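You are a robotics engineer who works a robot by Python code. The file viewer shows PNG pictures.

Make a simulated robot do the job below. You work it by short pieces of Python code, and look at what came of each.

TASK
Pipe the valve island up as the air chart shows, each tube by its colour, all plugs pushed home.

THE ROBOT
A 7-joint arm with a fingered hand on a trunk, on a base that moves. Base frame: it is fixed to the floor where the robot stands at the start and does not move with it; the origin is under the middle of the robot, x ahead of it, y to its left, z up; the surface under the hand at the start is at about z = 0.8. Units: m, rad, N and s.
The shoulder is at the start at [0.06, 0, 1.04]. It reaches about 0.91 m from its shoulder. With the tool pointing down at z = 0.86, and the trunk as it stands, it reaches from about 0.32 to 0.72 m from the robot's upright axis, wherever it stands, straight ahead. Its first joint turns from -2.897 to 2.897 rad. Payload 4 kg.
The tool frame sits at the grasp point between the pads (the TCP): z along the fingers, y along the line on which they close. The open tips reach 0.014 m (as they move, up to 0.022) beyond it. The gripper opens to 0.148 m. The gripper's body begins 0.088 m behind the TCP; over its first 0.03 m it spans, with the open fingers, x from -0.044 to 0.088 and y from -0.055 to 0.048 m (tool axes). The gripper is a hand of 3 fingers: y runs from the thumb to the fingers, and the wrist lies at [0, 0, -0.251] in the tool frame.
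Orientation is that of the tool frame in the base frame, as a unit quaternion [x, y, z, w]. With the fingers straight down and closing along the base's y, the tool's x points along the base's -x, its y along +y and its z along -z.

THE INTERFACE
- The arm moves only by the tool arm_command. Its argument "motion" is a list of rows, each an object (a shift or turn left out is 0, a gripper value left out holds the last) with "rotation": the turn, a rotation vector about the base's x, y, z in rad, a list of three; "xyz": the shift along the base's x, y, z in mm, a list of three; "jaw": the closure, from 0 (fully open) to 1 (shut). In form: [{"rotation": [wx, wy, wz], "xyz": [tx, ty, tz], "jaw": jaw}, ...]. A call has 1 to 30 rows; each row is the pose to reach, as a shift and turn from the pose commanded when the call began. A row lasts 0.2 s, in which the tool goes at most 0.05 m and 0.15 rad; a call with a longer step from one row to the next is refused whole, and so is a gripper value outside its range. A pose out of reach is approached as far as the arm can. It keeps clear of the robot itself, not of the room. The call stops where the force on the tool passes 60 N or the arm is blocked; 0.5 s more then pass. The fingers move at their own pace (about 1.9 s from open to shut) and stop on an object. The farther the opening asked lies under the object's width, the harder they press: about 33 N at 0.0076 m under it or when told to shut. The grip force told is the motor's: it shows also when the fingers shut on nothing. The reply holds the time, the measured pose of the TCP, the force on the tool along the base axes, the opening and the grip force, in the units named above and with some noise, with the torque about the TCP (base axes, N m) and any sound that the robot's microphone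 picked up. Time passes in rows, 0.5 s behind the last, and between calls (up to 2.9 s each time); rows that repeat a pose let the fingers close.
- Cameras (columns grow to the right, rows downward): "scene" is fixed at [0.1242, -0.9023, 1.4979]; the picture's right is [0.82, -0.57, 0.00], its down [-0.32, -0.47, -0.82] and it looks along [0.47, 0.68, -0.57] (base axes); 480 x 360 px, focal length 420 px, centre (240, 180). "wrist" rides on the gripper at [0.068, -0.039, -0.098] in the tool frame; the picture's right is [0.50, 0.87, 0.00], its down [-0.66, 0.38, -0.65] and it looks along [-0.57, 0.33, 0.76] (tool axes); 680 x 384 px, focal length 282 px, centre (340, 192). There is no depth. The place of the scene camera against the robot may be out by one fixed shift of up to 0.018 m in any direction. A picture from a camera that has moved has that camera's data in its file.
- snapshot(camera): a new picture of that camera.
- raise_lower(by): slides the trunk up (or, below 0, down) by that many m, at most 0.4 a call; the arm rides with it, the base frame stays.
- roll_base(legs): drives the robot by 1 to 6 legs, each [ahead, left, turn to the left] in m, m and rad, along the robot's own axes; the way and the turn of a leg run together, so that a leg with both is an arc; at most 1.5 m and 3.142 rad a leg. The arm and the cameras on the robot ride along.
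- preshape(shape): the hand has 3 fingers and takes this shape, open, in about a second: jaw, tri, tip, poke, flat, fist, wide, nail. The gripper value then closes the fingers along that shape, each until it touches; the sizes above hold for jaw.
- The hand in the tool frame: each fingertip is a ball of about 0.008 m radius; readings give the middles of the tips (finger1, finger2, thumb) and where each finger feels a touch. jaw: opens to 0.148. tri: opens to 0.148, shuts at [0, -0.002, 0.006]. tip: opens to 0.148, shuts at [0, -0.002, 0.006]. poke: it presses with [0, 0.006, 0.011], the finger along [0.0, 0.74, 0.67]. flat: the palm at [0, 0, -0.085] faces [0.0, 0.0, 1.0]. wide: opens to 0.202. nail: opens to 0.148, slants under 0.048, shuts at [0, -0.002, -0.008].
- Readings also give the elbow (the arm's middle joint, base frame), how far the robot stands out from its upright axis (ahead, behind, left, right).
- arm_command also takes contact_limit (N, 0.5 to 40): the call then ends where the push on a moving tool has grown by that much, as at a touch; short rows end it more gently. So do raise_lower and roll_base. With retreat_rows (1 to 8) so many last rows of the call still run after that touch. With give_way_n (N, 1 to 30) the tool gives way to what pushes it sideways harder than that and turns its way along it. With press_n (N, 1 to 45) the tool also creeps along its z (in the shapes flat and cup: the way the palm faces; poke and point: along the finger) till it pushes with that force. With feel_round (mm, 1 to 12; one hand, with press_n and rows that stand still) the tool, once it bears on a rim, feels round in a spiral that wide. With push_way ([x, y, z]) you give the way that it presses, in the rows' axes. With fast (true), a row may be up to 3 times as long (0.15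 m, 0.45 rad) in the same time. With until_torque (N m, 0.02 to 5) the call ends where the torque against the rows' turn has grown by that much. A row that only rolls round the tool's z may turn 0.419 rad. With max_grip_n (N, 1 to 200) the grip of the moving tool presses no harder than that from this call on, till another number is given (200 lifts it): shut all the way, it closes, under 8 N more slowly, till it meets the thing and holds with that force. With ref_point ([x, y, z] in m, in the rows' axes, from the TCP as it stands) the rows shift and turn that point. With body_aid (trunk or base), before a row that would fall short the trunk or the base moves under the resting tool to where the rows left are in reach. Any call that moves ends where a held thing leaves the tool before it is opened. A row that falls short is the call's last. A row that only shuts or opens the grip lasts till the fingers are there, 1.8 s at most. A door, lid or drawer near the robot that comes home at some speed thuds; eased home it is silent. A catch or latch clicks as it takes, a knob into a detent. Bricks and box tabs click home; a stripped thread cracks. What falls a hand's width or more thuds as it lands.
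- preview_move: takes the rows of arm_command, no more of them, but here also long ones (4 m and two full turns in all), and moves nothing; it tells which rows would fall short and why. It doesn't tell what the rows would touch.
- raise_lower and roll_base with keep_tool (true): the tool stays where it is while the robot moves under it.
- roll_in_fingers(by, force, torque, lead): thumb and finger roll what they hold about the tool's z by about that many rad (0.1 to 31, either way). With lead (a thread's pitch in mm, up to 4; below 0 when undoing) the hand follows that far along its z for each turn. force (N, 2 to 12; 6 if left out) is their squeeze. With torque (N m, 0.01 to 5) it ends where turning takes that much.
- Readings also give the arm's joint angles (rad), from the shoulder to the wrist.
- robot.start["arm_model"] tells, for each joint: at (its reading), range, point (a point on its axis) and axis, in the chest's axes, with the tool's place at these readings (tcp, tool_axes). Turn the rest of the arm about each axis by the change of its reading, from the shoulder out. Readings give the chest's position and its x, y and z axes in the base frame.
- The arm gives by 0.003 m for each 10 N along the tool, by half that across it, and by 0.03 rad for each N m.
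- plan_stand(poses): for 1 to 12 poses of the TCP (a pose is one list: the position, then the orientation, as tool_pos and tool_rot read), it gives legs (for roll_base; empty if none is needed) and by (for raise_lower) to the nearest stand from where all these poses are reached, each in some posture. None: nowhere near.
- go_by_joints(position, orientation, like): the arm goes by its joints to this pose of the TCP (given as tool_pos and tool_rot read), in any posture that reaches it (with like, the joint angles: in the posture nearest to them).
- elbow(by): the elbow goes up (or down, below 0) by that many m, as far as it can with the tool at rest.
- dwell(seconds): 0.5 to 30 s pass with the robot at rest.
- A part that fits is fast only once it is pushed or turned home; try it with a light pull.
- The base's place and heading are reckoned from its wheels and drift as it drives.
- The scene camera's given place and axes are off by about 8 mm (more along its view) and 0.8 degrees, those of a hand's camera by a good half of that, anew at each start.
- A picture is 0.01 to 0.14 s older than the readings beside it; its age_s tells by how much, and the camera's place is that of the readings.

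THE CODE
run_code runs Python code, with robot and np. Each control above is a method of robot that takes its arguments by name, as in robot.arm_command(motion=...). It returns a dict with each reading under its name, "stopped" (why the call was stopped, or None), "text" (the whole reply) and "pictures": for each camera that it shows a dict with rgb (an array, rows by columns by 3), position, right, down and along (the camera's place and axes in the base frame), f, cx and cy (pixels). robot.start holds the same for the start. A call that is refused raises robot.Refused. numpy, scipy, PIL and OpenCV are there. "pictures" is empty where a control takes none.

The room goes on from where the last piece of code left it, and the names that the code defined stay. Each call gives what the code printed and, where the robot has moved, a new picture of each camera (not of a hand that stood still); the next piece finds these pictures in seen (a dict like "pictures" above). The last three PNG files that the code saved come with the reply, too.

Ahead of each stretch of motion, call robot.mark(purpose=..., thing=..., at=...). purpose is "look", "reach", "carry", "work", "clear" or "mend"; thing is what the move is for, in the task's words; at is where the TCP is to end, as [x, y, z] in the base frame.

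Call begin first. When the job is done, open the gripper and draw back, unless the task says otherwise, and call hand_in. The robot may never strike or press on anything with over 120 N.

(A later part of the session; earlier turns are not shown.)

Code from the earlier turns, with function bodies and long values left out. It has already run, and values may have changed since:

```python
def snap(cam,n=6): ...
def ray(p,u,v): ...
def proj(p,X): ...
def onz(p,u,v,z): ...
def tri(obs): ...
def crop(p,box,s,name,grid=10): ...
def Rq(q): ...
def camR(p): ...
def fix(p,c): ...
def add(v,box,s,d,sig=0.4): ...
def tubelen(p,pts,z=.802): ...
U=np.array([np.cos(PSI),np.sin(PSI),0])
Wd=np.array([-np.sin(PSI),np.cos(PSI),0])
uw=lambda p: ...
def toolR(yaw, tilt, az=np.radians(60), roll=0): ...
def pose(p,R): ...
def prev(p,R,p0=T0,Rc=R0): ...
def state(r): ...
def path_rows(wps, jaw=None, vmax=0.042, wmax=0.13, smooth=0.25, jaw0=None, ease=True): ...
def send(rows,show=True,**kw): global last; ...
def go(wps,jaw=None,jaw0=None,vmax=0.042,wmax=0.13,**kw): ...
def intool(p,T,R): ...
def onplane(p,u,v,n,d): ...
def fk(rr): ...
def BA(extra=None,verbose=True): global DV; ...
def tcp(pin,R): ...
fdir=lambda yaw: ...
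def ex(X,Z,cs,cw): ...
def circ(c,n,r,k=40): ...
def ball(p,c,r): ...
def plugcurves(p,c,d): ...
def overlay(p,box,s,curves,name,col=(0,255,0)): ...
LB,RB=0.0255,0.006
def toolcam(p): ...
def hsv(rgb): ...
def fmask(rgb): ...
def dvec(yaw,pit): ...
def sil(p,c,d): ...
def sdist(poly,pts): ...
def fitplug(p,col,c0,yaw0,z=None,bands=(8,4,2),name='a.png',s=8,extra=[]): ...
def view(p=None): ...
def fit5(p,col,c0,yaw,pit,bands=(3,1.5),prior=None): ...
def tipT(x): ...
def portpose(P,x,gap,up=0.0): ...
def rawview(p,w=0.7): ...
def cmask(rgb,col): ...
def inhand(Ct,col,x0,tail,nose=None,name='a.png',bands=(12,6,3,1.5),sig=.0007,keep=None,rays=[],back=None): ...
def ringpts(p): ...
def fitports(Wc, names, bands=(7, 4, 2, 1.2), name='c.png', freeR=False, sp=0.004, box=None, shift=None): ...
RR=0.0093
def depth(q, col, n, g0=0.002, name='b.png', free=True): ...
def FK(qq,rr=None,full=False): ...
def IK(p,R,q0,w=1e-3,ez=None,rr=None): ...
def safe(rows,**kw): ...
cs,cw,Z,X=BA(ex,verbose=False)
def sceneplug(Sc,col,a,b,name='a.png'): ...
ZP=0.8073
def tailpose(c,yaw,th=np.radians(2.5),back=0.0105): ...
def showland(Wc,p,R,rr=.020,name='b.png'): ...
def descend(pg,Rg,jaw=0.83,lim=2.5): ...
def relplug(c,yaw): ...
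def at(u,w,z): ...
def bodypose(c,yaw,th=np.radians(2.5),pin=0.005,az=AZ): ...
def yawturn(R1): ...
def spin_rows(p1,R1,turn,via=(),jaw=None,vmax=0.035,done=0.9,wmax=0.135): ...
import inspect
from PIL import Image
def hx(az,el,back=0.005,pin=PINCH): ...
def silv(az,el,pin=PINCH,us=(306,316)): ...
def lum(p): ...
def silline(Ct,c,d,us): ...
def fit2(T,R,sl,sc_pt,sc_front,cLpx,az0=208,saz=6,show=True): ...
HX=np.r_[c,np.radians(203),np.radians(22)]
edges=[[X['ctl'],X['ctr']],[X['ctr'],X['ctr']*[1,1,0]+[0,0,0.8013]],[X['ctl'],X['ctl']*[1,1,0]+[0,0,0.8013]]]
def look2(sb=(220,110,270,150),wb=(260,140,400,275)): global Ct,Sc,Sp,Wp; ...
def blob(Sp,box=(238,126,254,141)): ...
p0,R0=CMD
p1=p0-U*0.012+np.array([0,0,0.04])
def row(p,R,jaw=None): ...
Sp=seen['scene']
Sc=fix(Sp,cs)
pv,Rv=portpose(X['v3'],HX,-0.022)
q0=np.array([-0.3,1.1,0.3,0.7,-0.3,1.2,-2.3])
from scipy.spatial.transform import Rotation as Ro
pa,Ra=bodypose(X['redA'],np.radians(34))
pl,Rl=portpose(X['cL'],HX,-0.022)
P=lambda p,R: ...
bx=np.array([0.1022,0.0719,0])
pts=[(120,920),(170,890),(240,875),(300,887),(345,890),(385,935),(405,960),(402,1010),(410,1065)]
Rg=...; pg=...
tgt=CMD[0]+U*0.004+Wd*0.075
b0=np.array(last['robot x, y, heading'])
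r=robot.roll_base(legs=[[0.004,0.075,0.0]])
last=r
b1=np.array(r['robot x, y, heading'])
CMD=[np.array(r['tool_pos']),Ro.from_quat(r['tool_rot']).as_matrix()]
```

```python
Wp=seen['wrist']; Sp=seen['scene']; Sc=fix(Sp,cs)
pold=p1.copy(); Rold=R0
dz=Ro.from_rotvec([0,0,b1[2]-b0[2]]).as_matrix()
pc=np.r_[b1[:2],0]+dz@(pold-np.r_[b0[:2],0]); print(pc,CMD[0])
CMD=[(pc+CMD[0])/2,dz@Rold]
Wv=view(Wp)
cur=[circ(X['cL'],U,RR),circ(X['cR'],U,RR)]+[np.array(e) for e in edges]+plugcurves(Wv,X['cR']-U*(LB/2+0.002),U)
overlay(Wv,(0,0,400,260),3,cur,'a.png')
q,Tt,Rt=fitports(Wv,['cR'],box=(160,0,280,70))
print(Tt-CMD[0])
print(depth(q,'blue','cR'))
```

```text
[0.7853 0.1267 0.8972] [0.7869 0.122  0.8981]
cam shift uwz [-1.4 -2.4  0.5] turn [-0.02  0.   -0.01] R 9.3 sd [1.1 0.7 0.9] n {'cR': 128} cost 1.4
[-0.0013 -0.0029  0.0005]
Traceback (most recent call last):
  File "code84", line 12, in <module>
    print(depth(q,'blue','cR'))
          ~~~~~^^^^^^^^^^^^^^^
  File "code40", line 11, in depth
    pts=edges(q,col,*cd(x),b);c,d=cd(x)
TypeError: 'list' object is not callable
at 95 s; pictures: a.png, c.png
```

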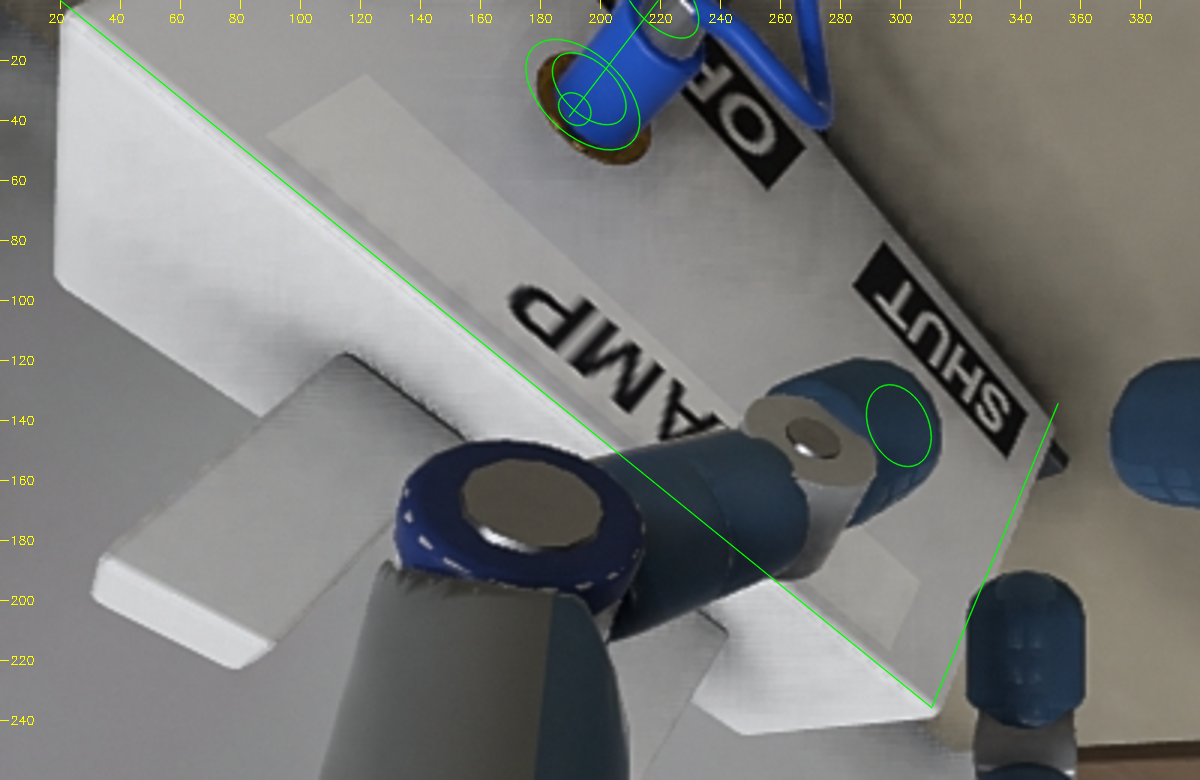

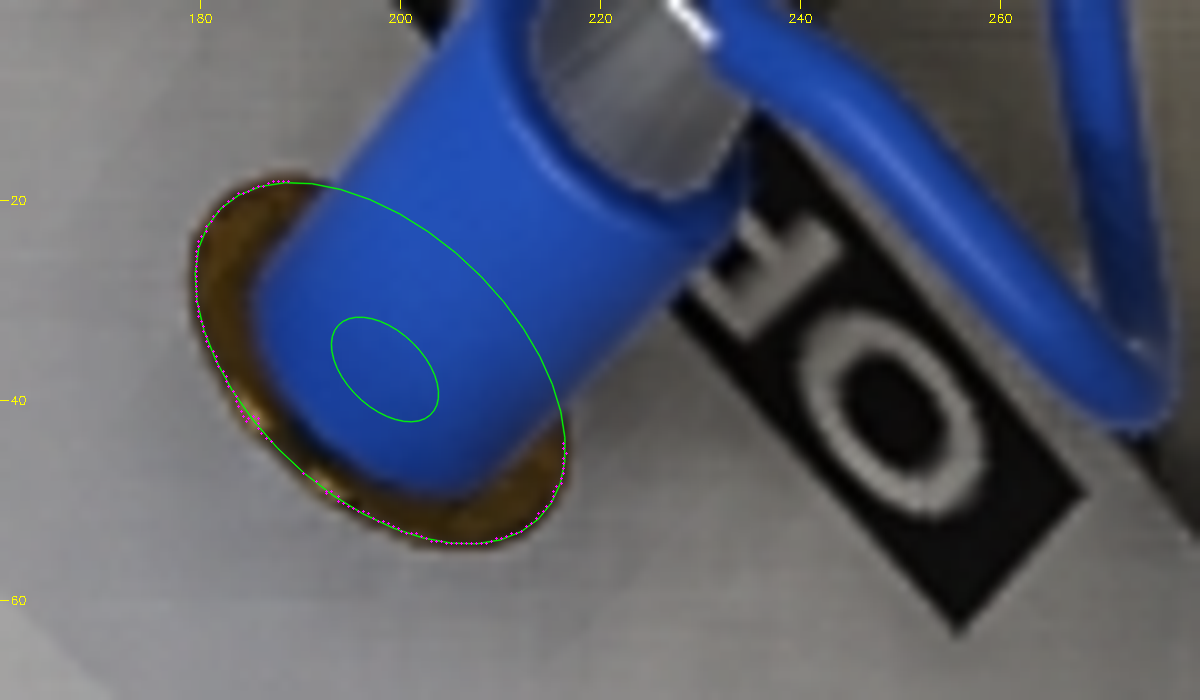

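```python
import linecache,re
CLE=edges
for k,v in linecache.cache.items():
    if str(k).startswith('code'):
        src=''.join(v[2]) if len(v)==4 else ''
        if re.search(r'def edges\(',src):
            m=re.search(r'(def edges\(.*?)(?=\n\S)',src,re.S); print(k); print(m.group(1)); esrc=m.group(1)
exec(esrc)
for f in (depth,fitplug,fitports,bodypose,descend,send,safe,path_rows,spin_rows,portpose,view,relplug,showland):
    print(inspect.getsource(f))
```

```text
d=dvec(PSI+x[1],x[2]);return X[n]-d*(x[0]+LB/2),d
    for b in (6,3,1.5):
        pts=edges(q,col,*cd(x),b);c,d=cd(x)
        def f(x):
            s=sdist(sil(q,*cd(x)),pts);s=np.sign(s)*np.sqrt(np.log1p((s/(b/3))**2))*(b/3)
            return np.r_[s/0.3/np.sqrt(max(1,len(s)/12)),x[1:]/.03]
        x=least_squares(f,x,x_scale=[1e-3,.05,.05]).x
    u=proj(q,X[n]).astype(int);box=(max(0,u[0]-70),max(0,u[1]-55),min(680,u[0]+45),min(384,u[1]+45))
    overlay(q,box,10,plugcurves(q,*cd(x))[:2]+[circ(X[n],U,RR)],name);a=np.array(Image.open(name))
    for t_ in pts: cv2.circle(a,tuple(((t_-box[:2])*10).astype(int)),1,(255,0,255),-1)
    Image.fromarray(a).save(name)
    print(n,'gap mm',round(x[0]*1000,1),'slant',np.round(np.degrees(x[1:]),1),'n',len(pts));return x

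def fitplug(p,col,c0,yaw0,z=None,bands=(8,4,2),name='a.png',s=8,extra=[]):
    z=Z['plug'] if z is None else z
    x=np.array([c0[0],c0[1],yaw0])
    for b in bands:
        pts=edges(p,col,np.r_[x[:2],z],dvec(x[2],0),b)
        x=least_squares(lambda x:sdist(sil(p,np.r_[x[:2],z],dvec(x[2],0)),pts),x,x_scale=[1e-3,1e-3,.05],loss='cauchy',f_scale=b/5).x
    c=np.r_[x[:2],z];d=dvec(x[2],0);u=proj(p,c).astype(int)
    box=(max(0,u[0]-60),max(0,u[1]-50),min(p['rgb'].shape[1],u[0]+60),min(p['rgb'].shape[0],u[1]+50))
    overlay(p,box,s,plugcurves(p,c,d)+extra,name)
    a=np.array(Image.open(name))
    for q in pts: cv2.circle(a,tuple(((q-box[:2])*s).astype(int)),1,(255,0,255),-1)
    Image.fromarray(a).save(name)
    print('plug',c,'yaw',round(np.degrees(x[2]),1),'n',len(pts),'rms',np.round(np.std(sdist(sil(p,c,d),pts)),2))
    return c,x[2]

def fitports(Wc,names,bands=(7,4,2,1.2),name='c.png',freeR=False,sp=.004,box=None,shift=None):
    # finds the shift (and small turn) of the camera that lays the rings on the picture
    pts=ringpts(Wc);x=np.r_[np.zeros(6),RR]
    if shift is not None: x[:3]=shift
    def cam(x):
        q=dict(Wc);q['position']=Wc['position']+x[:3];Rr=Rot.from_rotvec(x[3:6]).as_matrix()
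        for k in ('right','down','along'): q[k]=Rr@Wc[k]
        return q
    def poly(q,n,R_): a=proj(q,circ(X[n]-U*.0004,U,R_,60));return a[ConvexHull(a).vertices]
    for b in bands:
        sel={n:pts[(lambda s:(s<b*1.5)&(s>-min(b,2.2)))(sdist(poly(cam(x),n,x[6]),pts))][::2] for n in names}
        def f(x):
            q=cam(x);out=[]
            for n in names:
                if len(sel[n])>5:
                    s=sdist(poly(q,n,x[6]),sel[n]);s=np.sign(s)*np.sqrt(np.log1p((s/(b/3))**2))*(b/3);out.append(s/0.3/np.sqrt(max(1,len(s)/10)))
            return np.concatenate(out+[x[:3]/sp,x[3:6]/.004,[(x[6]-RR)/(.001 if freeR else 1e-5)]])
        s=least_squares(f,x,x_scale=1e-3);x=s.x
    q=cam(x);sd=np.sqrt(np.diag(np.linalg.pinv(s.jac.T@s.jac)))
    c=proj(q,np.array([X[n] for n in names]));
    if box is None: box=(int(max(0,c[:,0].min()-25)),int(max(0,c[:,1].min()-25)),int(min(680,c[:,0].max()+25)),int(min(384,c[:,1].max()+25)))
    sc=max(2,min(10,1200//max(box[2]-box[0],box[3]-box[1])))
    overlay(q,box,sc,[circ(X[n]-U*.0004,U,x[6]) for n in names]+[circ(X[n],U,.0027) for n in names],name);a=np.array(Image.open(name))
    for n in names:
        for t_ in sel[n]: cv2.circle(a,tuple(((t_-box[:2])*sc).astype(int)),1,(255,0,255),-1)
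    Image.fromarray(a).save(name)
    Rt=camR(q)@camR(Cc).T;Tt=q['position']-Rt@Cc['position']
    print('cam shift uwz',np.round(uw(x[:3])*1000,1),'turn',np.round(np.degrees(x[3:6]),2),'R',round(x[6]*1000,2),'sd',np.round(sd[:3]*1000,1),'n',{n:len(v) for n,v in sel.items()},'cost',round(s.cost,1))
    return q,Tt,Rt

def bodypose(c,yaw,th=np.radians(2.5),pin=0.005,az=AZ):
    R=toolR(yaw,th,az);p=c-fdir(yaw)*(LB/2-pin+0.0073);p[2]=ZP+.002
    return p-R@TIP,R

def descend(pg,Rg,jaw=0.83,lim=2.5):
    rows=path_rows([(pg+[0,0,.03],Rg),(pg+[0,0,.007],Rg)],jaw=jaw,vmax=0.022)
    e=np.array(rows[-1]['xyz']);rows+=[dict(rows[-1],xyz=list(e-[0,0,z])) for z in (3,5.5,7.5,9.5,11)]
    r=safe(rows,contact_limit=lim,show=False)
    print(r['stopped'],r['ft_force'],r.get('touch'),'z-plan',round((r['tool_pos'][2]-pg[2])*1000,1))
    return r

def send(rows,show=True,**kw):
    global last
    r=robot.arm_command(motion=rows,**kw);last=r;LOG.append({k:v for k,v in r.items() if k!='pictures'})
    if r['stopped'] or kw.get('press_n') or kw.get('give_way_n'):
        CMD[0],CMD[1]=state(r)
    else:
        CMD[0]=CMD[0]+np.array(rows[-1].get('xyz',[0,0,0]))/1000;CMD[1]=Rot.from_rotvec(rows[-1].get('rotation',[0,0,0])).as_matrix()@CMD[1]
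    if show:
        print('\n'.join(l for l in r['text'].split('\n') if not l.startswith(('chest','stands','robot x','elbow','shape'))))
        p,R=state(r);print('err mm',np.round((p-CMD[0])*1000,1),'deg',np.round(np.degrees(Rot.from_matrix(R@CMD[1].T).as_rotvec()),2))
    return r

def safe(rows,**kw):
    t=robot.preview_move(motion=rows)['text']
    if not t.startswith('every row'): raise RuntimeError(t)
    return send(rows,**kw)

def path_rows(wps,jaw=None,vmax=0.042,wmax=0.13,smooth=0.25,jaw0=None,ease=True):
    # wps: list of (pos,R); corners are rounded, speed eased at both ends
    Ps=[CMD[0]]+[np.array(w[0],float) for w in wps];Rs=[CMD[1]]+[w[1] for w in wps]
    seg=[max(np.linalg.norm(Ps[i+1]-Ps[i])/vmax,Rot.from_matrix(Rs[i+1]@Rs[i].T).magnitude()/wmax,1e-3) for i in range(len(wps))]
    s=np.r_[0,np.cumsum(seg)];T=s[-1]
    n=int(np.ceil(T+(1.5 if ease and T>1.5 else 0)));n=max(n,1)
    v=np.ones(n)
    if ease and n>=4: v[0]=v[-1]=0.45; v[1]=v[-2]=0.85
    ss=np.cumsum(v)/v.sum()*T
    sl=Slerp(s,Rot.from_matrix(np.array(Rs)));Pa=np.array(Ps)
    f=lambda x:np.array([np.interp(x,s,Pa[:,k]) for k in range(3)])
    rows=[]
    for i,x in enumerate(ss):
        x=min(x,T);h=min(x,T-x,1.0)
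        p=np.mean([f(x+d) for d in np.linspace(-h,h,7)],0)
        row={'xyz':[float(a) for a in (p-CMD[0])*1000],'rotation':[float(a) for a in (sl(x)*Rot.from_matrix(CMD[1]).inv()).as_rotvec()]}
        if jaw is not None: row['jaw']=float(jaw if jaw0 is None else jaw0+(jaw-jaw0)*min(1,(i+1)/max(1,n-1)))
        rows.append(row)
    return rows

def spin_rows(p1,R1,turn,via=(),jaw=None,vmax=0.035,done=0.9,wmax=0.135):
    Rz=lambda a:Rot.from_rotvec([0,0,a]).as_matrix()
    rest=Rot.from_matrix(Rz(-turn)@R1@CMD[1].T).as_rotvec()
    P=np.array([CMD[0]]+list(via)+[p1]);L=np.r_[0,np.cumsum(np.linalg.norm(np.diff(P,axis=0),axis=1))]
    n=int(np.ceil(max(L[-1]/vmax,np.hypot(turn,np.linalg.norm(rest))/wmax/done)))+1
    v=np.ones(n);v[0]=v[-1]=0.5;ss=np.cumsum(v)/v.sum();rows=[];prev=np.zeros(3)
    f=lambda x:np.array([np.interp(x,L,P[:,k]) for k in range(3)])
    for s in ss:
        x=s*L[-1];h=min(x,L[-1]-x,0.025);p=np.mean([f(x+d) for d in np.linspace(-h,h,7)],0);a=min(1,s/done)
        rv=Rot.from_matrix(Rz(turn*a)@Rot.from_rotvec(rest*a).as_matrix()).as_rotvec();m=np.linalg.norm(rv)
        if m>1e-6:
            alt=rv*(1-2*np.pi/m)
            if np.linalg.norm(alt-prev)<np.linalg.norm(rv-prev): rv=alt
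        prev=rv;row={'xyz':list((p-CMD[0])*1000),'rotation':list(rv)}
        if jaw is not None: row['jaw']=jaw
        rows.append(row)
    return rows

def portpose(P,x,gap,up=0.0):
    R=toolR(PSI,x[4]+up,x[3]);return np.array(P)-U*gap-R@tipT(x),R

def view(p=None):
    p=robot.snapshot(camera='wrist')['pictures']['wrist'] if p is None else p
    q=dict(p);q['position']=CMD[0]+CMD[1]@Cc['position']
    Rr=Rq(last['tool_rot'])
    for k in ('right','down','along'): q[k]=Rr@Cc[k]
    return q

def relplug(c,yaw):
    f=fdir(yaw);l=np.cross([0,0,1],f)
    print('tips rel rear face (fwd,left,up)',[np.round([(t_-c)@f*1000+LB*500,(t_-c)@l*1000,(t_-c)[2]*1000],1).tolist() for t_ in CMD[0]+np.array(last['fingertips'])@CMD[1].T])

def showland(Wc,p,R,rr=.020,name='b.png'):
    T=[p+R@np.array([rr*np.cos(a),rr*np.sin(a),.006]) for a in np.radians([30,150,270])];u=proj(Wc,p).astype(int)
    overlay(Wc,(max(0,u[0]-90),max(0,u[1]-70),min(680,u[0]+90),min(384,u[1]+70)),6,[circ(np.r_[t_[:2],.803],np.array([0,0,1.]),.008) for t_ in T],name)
at 95 s; pictures: none, as the robot has not moved
```

```python
print(edges)
print(depth(q,'blue','cR'))
Wq=q
cB,yB=fitplug(Wq,'red',X['redB'],np.radians(34),z=ZP,name='a.png')
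```

```text
<function edges at 0x7f0c5bf35260>
cR gap mm -1.6 slant [-3.1  0.2] n 174
[-0.0016 -0.0536  0.004 ]
plug [0.8374 0.2631 0.8073] yaw 31.4 n 104 rms 0.28
at 95 s; pictures: b.png, a.png
```

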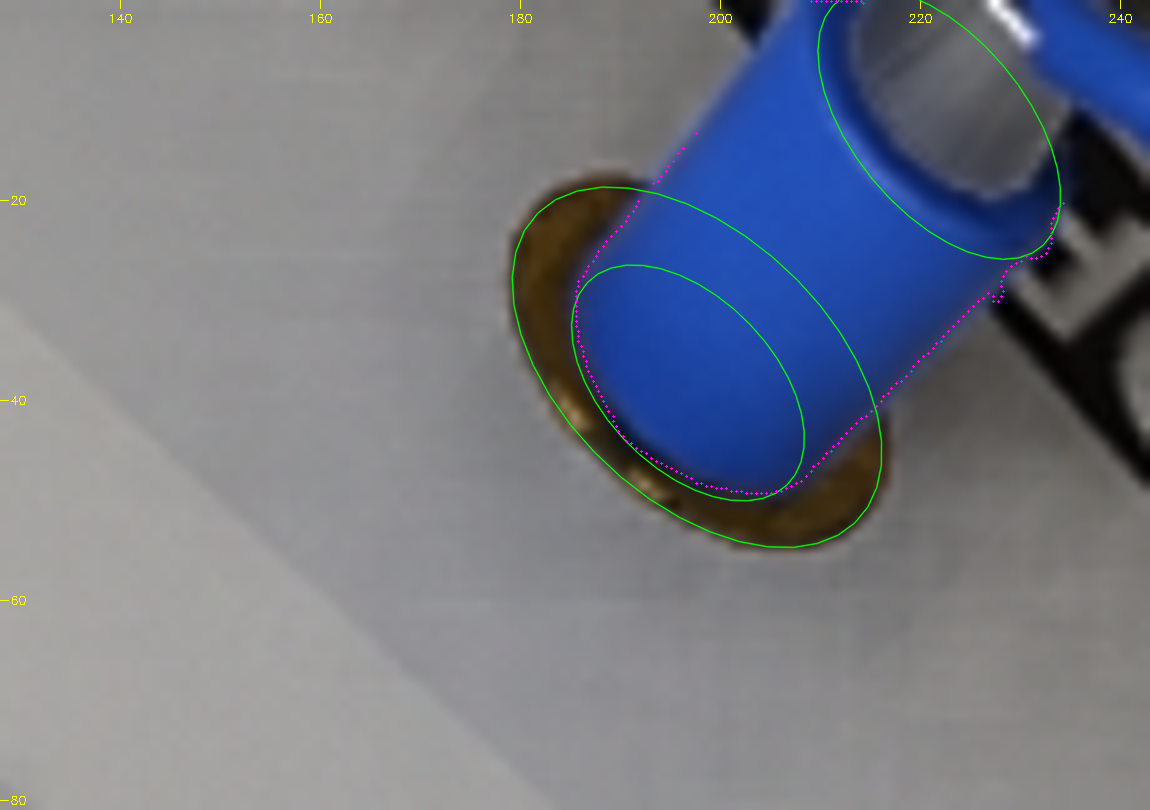

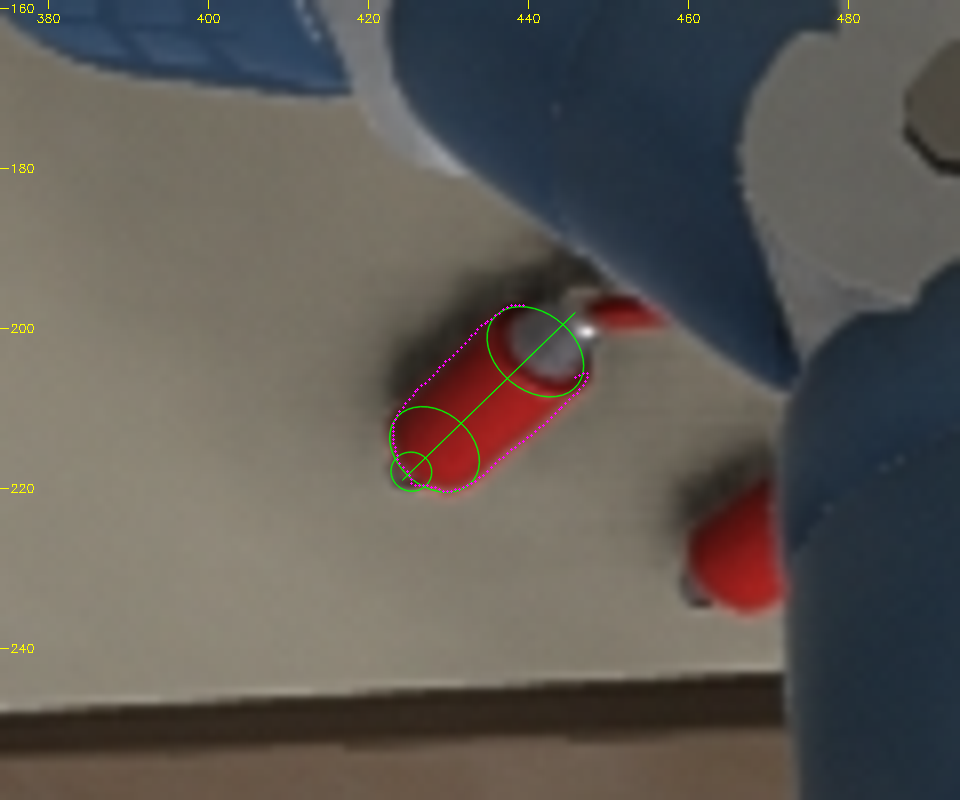

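```python
OFF=CMD[0]-Tt; print(OFF)
pg,Rg=bodypose(cB+OFF,yB)
hov=pg+[0,0,0.045]
robot.mark(purpose='reach',thing='red tube plug',at=[float(v) for v in pg])
Rm=Ro.from_rotvec(Ro.from_matrix(Rg@CMD[1].T).as_rotvec()*0.7).as_matrix()@CMD[1]
via=at(0.772,0.335,0.895)
rows=path_rows([(via,Rm),(hov,Rg)],jaw=0.83,vmax=0.035)
print(len(rows))
r=safe(rows)
Wv=view()
cB,yB=fitplug(Wv,'red',cB+OFF,yB,z=ZP,name='a.png')
pg,Rg=bodypose(cB,yB); showland(Wv,pg,Rg)
```

```text
[ 0.0013  0.0029 -0.0005]
9
time: 97.0
tool_pos: [0.8262, 0.2536, 0.8588]
tool_rot: [-0.508, 0.861, 0.0, 0.024]
ft_force: [0.2, -0.1, 0.2]
ft_torque: [0.0, -0.01, -0.01]
width: 0.0251
gripper_force: 0.1
fingertips: [[0.0183, 0.0095, 0.0062], [-0.018, 0.0098, 0.0053], [-0.0002, -0.0209, 0.0056]]
joint angles: [-0.176, 1.192, 0.428, 0.599, -0.391, 1.354, -2.356]
joints allow a turn about the tool's z of: [5.585, -0.698]
trunk travel left (down, up): [-0.474, 0.116]
err mm [ 0.6 -4.5 -1.5] deg [ 0.11 -0.23 -0.35]
plug [0.8387 0.2657 0.8073] yaw 29.8 n 128 rms 0.67
at 97 s; pictures: scene, wrist, a.png, b.png
```

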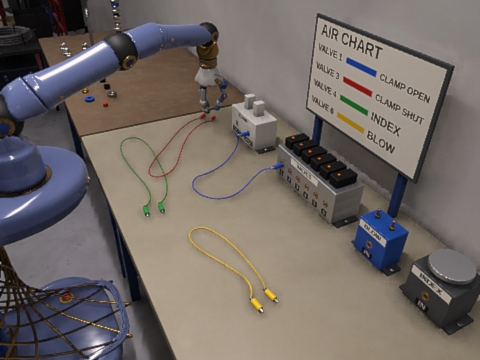

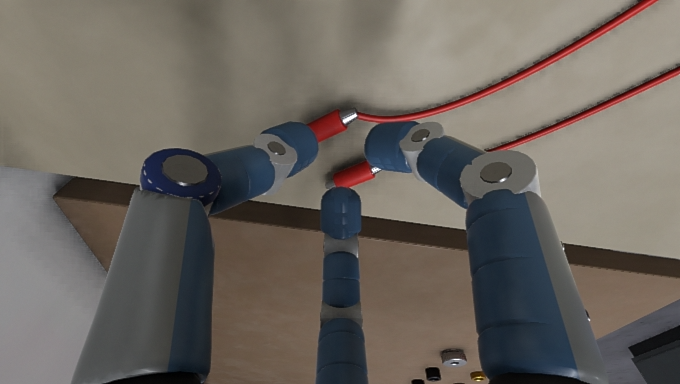

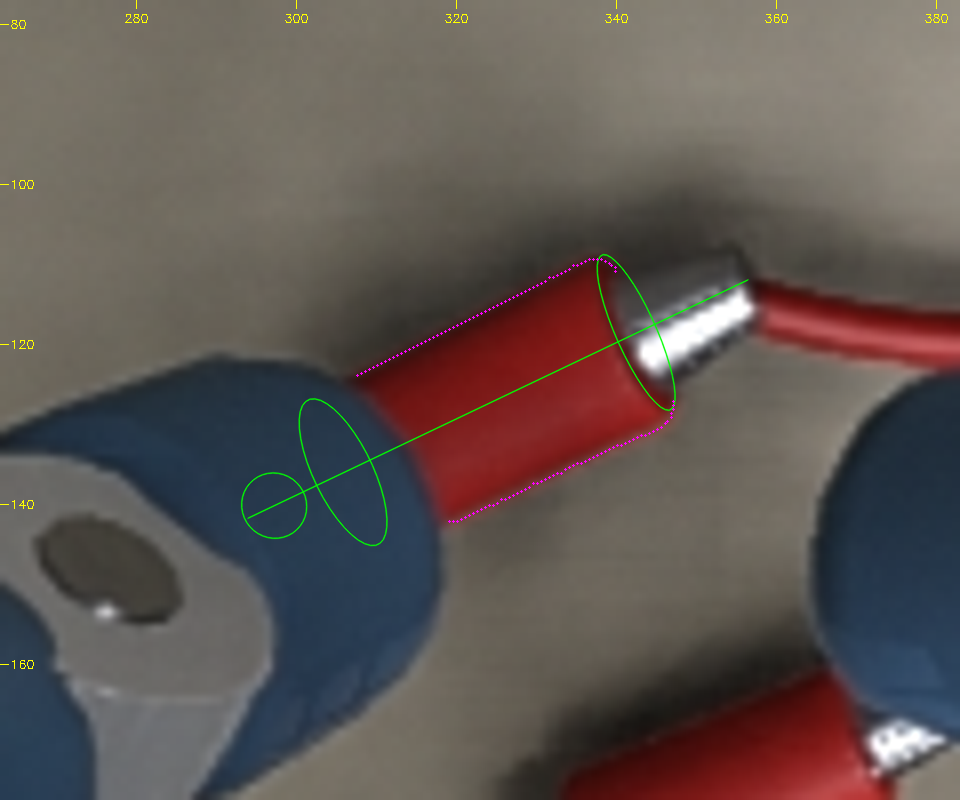

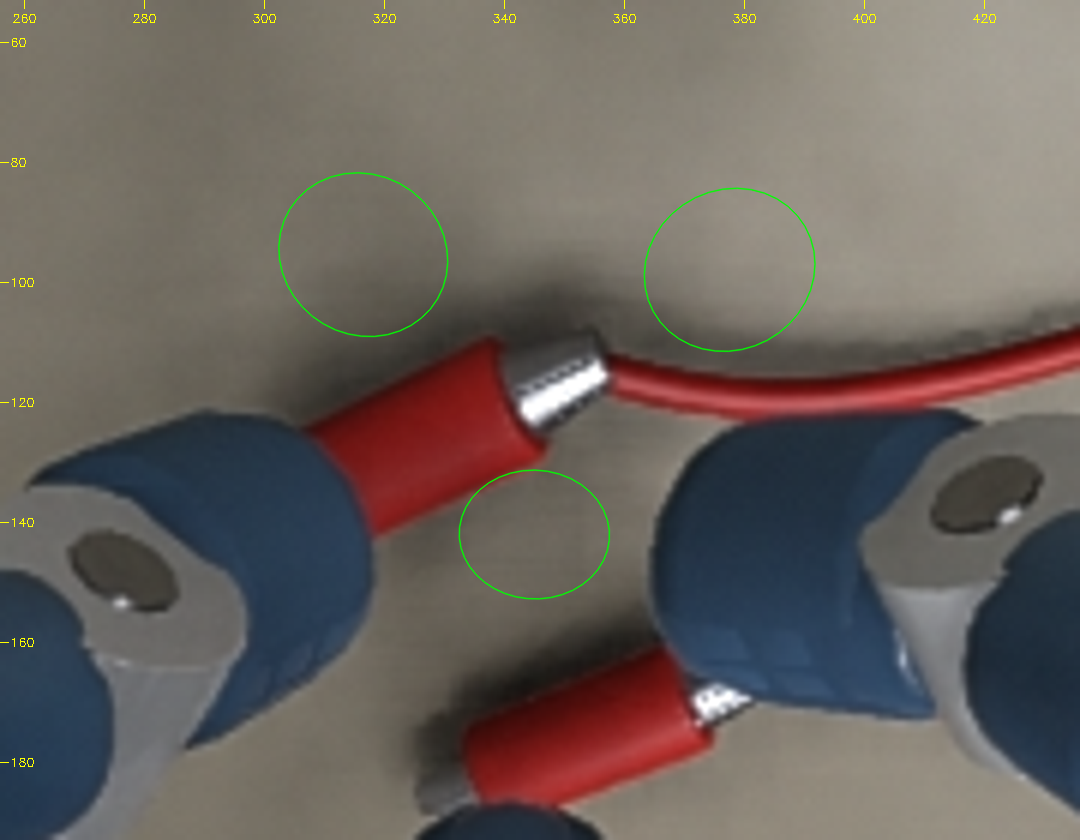

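```python
r=descend(pg,Rg)
print(r['text'])
Wv=view()
crop(Wv,(260,110,420,250),7,'a.png')
```

```text
stopped in row 9: the force on the tool changed by as much as was asked; the commanded pose now lies on the row's line, as far along as the tool got [0.0, -0.3, 2.8] [[0.0166, 0.0096, 0.015], None, None] z-plan 1.1
time: 100.0
tool_pos: [0.8256, 0.2557, 0.8164]
tool_rot: [-0.5, 0.866, -0.001, 0.022]
ft_force: [0.0, -0.3, 2.8]
ft_torque: [0.0, 0.06, -0.02]
width: 0.025
gripper_force: 0.0
shape: jaw
fingertips: [[0.0183, 0.0095, 0.0062], [-0.018, 0.0098, 0.0053], [-0.0002, -0.0209, 0.0056]]
touch: [[0.0166, 0.0096, 0.015], -, -]
joint angles: [-0.173, 1.237, 0.415, 0.642, -0.396, 1.267, -2.325]
elbow: [0.506, 0.1697, 1.118]
joints allow a turn about the tool's z of: [5.585, -0.698]
trunk travel left (down, up): [-0.474, 0.116]
robot x, y, heading: [0.1142, 0.15, -0.13]
stands out: [0.75, 0.353, 0.312, 0.308]
chest position: [0.1155, 0.1502, 1.038]
chest axes: [[0.9914, -0.1305, 0.0], [0.1305, 0.9914, -0.0001], [0.0, 0.0001, 1.0]]
stopped in row 9: the force on the tool changed by as much as was asked; the commanded pose now lies on the row's line, as far along as the tool got
at 100 s; pictures: scene, wrist, a.png
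```

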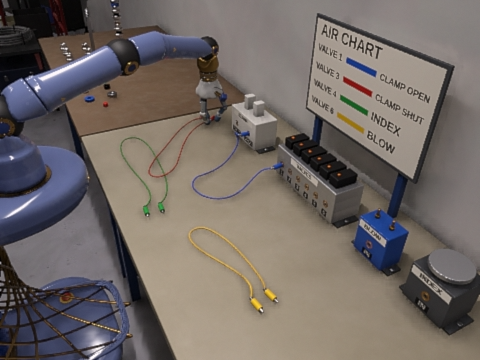

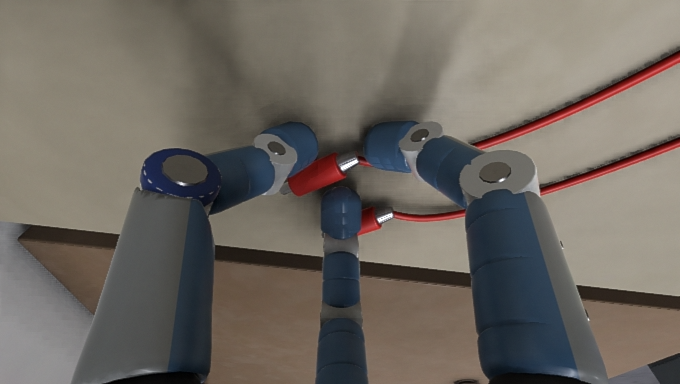

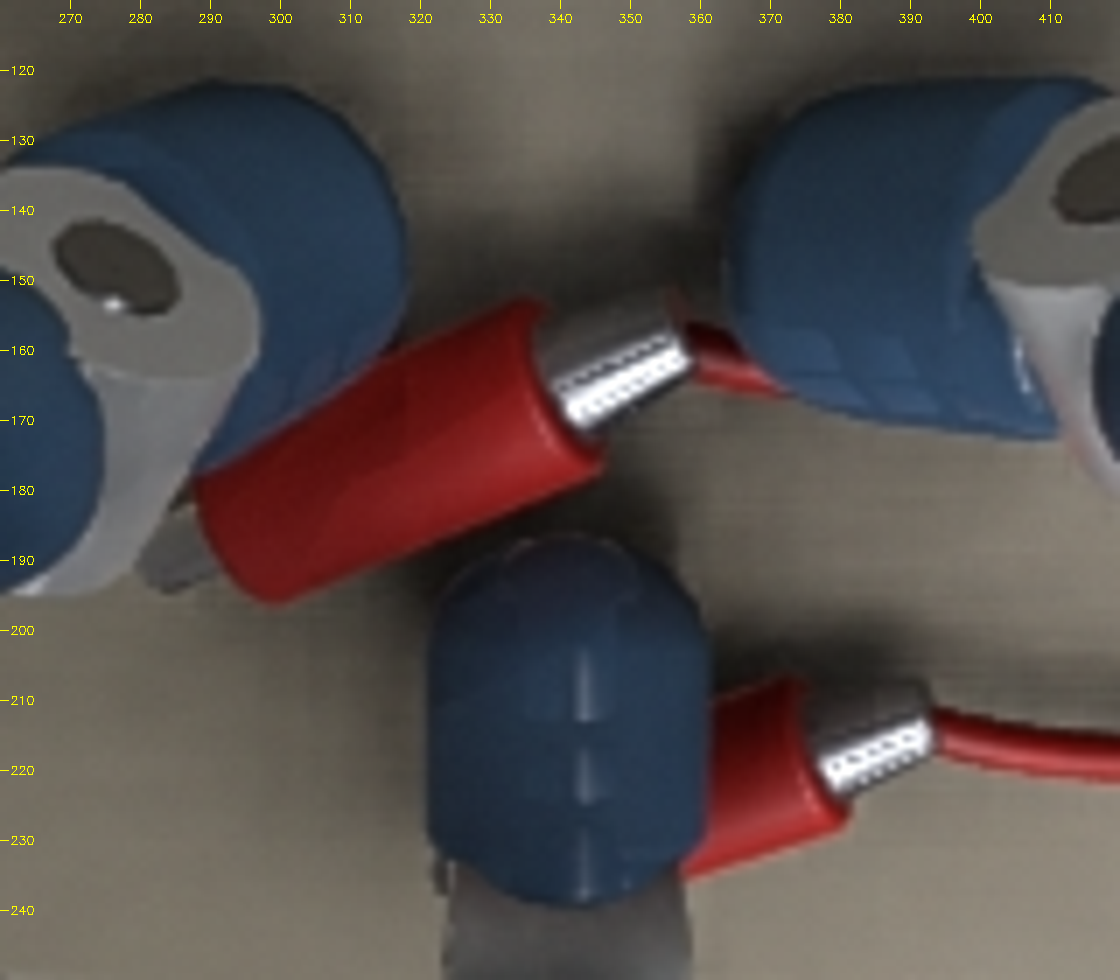

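```python
def closeon(n=7,dz=1.0,g=5):
    rows=[{'xyz':[0,0,-dz],'jaw':1.0} for i in range(n)]
    r=send(rows,max_grip_n=g)
    crop(view(),(250,110,410,250),7,'a.png')
    return r
r=closeon()
```

```text
time: 101.8
tool_pos: [0.8271, 0.2558, 0.8136]
tool_rot: [-0.5, 0.866, -0.001, 0.022]
ft_force: [0.5, -0.6, 0.0]
mean force: [-0.77, -0.7, 2.8]
ft_torque: [0.01, -0.05, -0.01]
width: 0.0056
gripper_force: 0.1
fingertips: [[0.0022, 0.0022, 0.0057], [-0.0122, 0.0075, 0.0056], [0.0006, -0.0095, 0.0049]]
joint angles: [-0.176, 1.248, 0.415, 0.625, -0.396, 1.272, -2.328]
joints allow a turn about the tool's z of: [5.585, -0.698]
trunk travel left (down, up): [-0.474, 0.116]
err mm [ 1.5  0.1 -1.8] deg [0. 0. 0.]
at 102 s; pictures: scene, wrist, a.png
```

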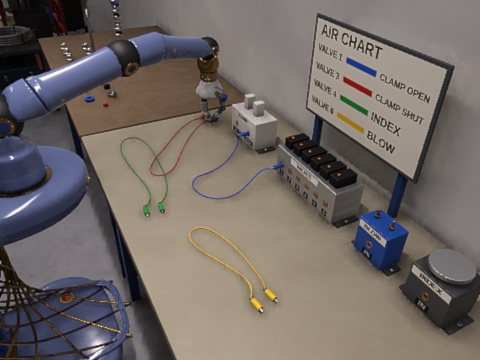

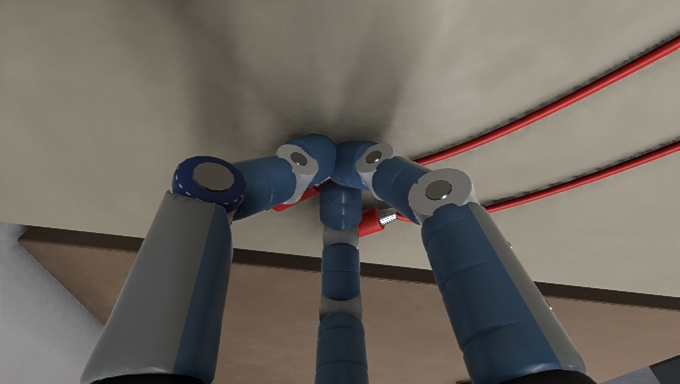

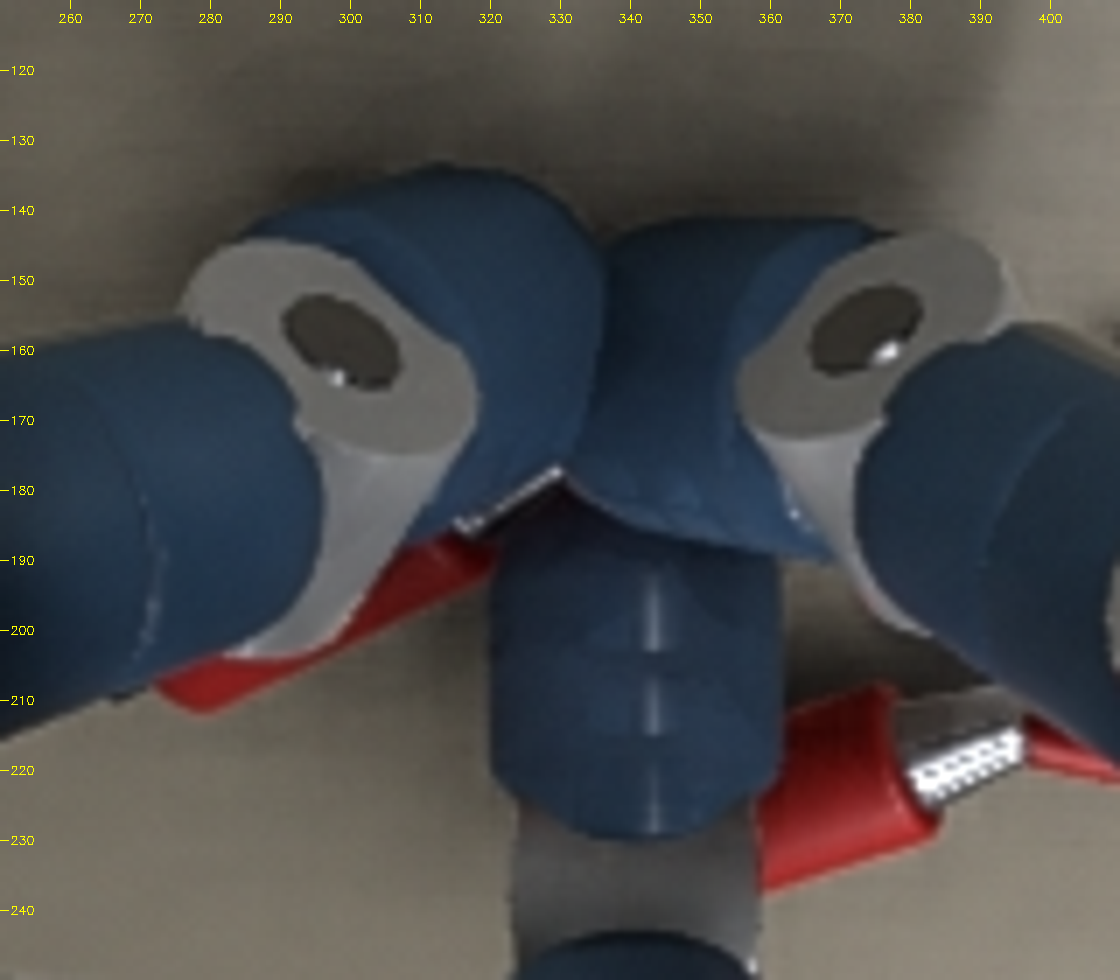

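```python
r=robot.dwell(seconds=0.5); last=r
print({k:r.get(k) for k in ('tool_pos','width','gripper_force','fingertips','touch','mean force')})
Wv=view()
cB2,yB2=fitplug(Wv,'red',cB+fdir(yB)*0.009,yB,z=ZP,bands=(6,3,1.5),name='a.png')
T,R=CMD
print('in tool',R.T@(cB2-T),np.degrees(np.arctan2(*(R.T@fdir(yB2))[[1,0]]))%360)
relplug(cB2,yB2)
```

```text
{'tool_pos': [0.8271, 0.2557, 0.8137], 'width': 0.0058, 'gripper_force': 4.0, 'fingertips': [[0.0021, 0.0003, 0.0042], [-0.0113, 0.0065, 0.0049], [0.0002, -0.0112, 0.0057]], 'touch': None, 'mean force': [0.06, 0.06, 0.43]}
plug [0.8448 0.2708 0.8073] yaw 35.1 n 77 rms 0.4
in tool [-0.0224 -0.0089  0.0091] 204.90784559033582
tips rel rear face (fwd,left,up) [[-13.5, -2.0, 3.8], [-4.0, 9.3, 3.5], [-6.9, -11.6, 2.7]]
at 102 s; pictures: scene, wrist, a.png
```

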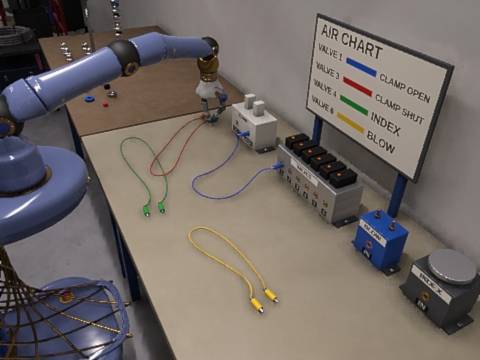

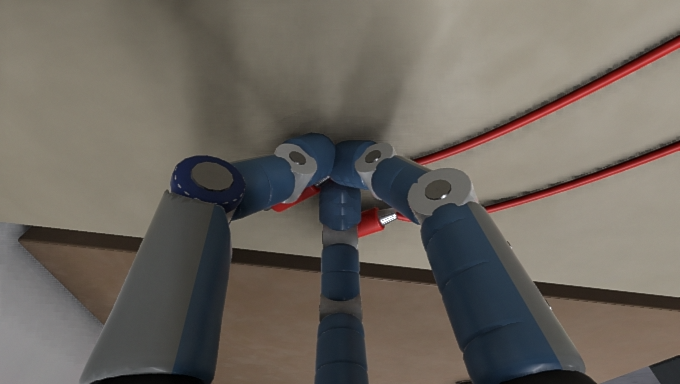

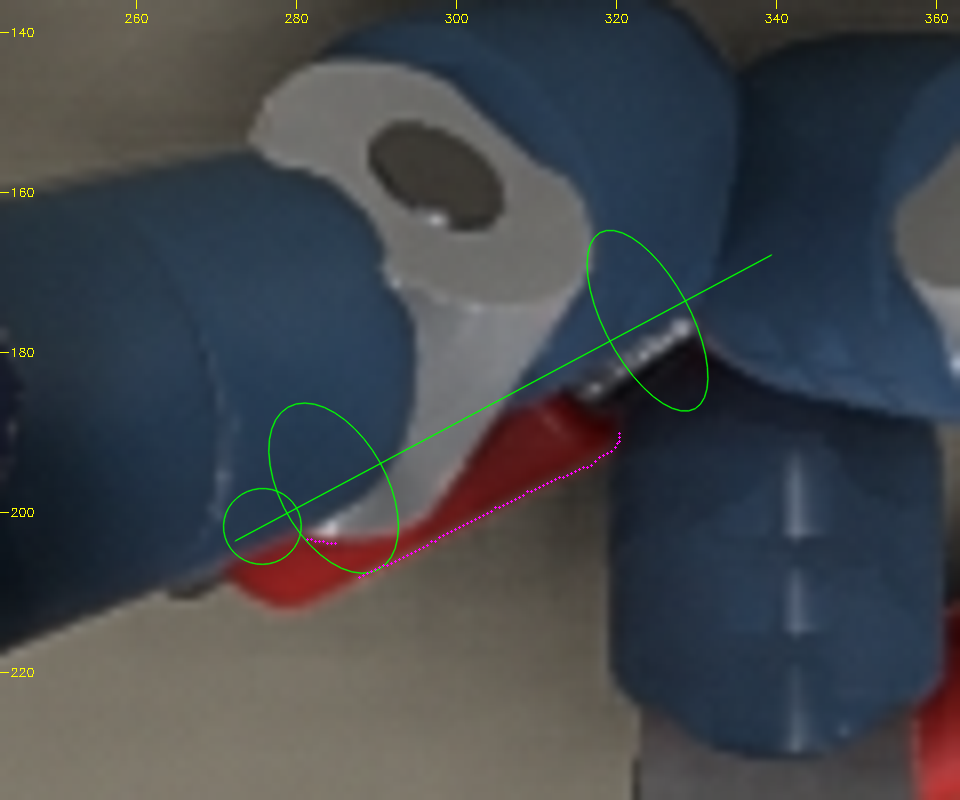

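```python
cB2,yB2=fitplug(Wv,'red',cB2+fdir(yB2)*0.005,yB2,z=ZP,bands=(3,2,1.2),name='a.png')
T,R=CMD
print('in tool',R.T@(cB2-T),np.degrees(np.arctan2(*(R.T@fdir(yB2))[[1,0]]))%360, 'rear',R.T@(cB2-fdir(yB2)*LB/2-T))
relplug(cB2,yB2)
print(CMD[0])
```

```text
plug [0.8504 0.2747 0.8073] yaw 34.8 n 107 rms 0.27
in tool [-0.0285 -0.0117  0.0094] 205.17192082903082 rear [-0.017  -0.0063  0.0089]
tips rel rear face (fwd,left,up) [[-20.3, -2.1, 3.8], [-10.8, 9.2, 3.5], [-13.6, -11.7, 2.7]]
[0.8256 0.2557 0.8154]
at 102 s; pictures: a.png
```

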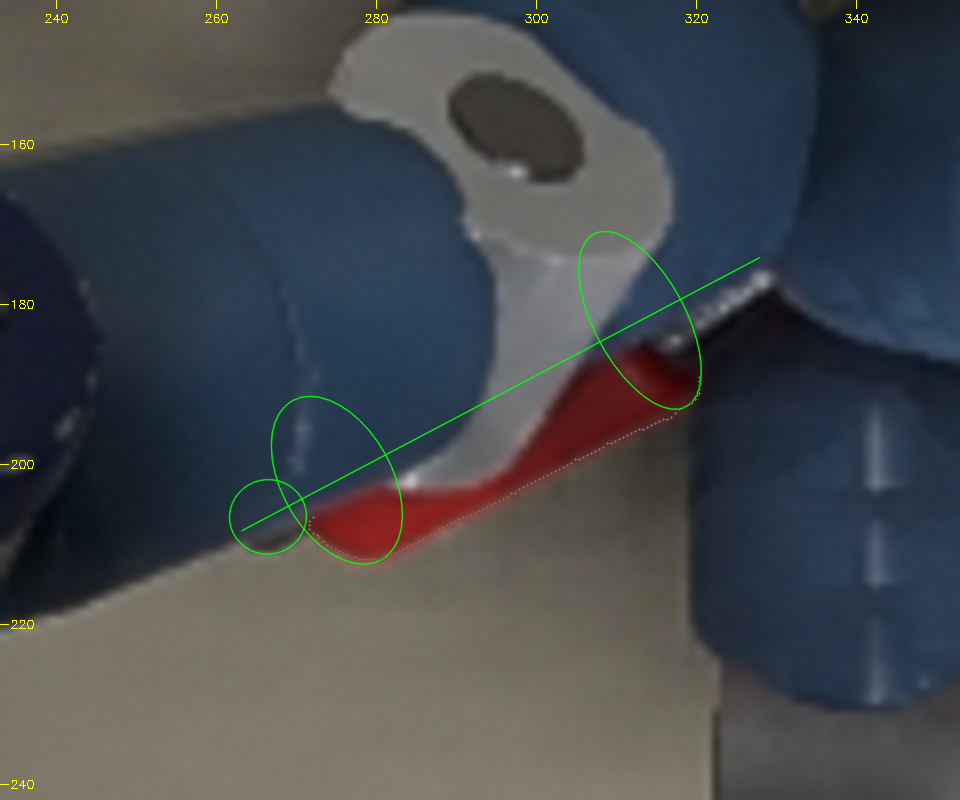

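```python
p0,R0=CMD
pv,Rv=portpose(X['v3'],HX,0.03)
robot.mark(purpose='carry',thing='red tube plug to valve 3',at=[float(v) for v in pv])
rows=[row(p0+[0,0,0.003],R0,1.0),row(p0+[0,0,0.010]-fdir(yB)*0.001,R0,1.0),row(p0+[0,0,0.02]-fdir(yB)*0.005,R0,1.0),row(p0+[0,0,0.028]-fdir(yB)*0.012,R0,1.0)]
r=safe(rows,max_grip_n=14)
crop(view(),(250,110,410,250),7,'a.png')
Sp=robot.snapshot(camera='scene')['pictures']['scene']; crop(Sp,(185,90,245,135),16,'b.png')
```

```text
time: 103.6
tool_pos: [0.8161, 0.2497, 0.8421]
tool_rot: [-0.5, 0.866, -0.002, 0.025]
ft_force: [0.6, -0.2, 0.1]
ft_torque: [0.03, -0.01, 0.02]
width: 0.0044
gripper_force: 6.6
fingertips: [[0.002, 0.0011, 0.0053], [-0.0117, 0.0056, 0.0054], [-0.0005, -0.0104, 0.0048]]
touch: [-, [-0.0071, 0.0001, 0.0065], -]
joint angles: [-0.143, 1.143, 0.421, 0.757, -0.387, 1.251, -2.313]
joints allow a turn about the tool's z of: [5.585, -0.698]
trunk travel left (down, up): [-0.474, 0.116]
err mm [ 0.9 -0.  -1.3] deg [ 0.07 -0.35 -0.  ]
at 104 s; pictures: scene, wrist, a.png, b.png
```

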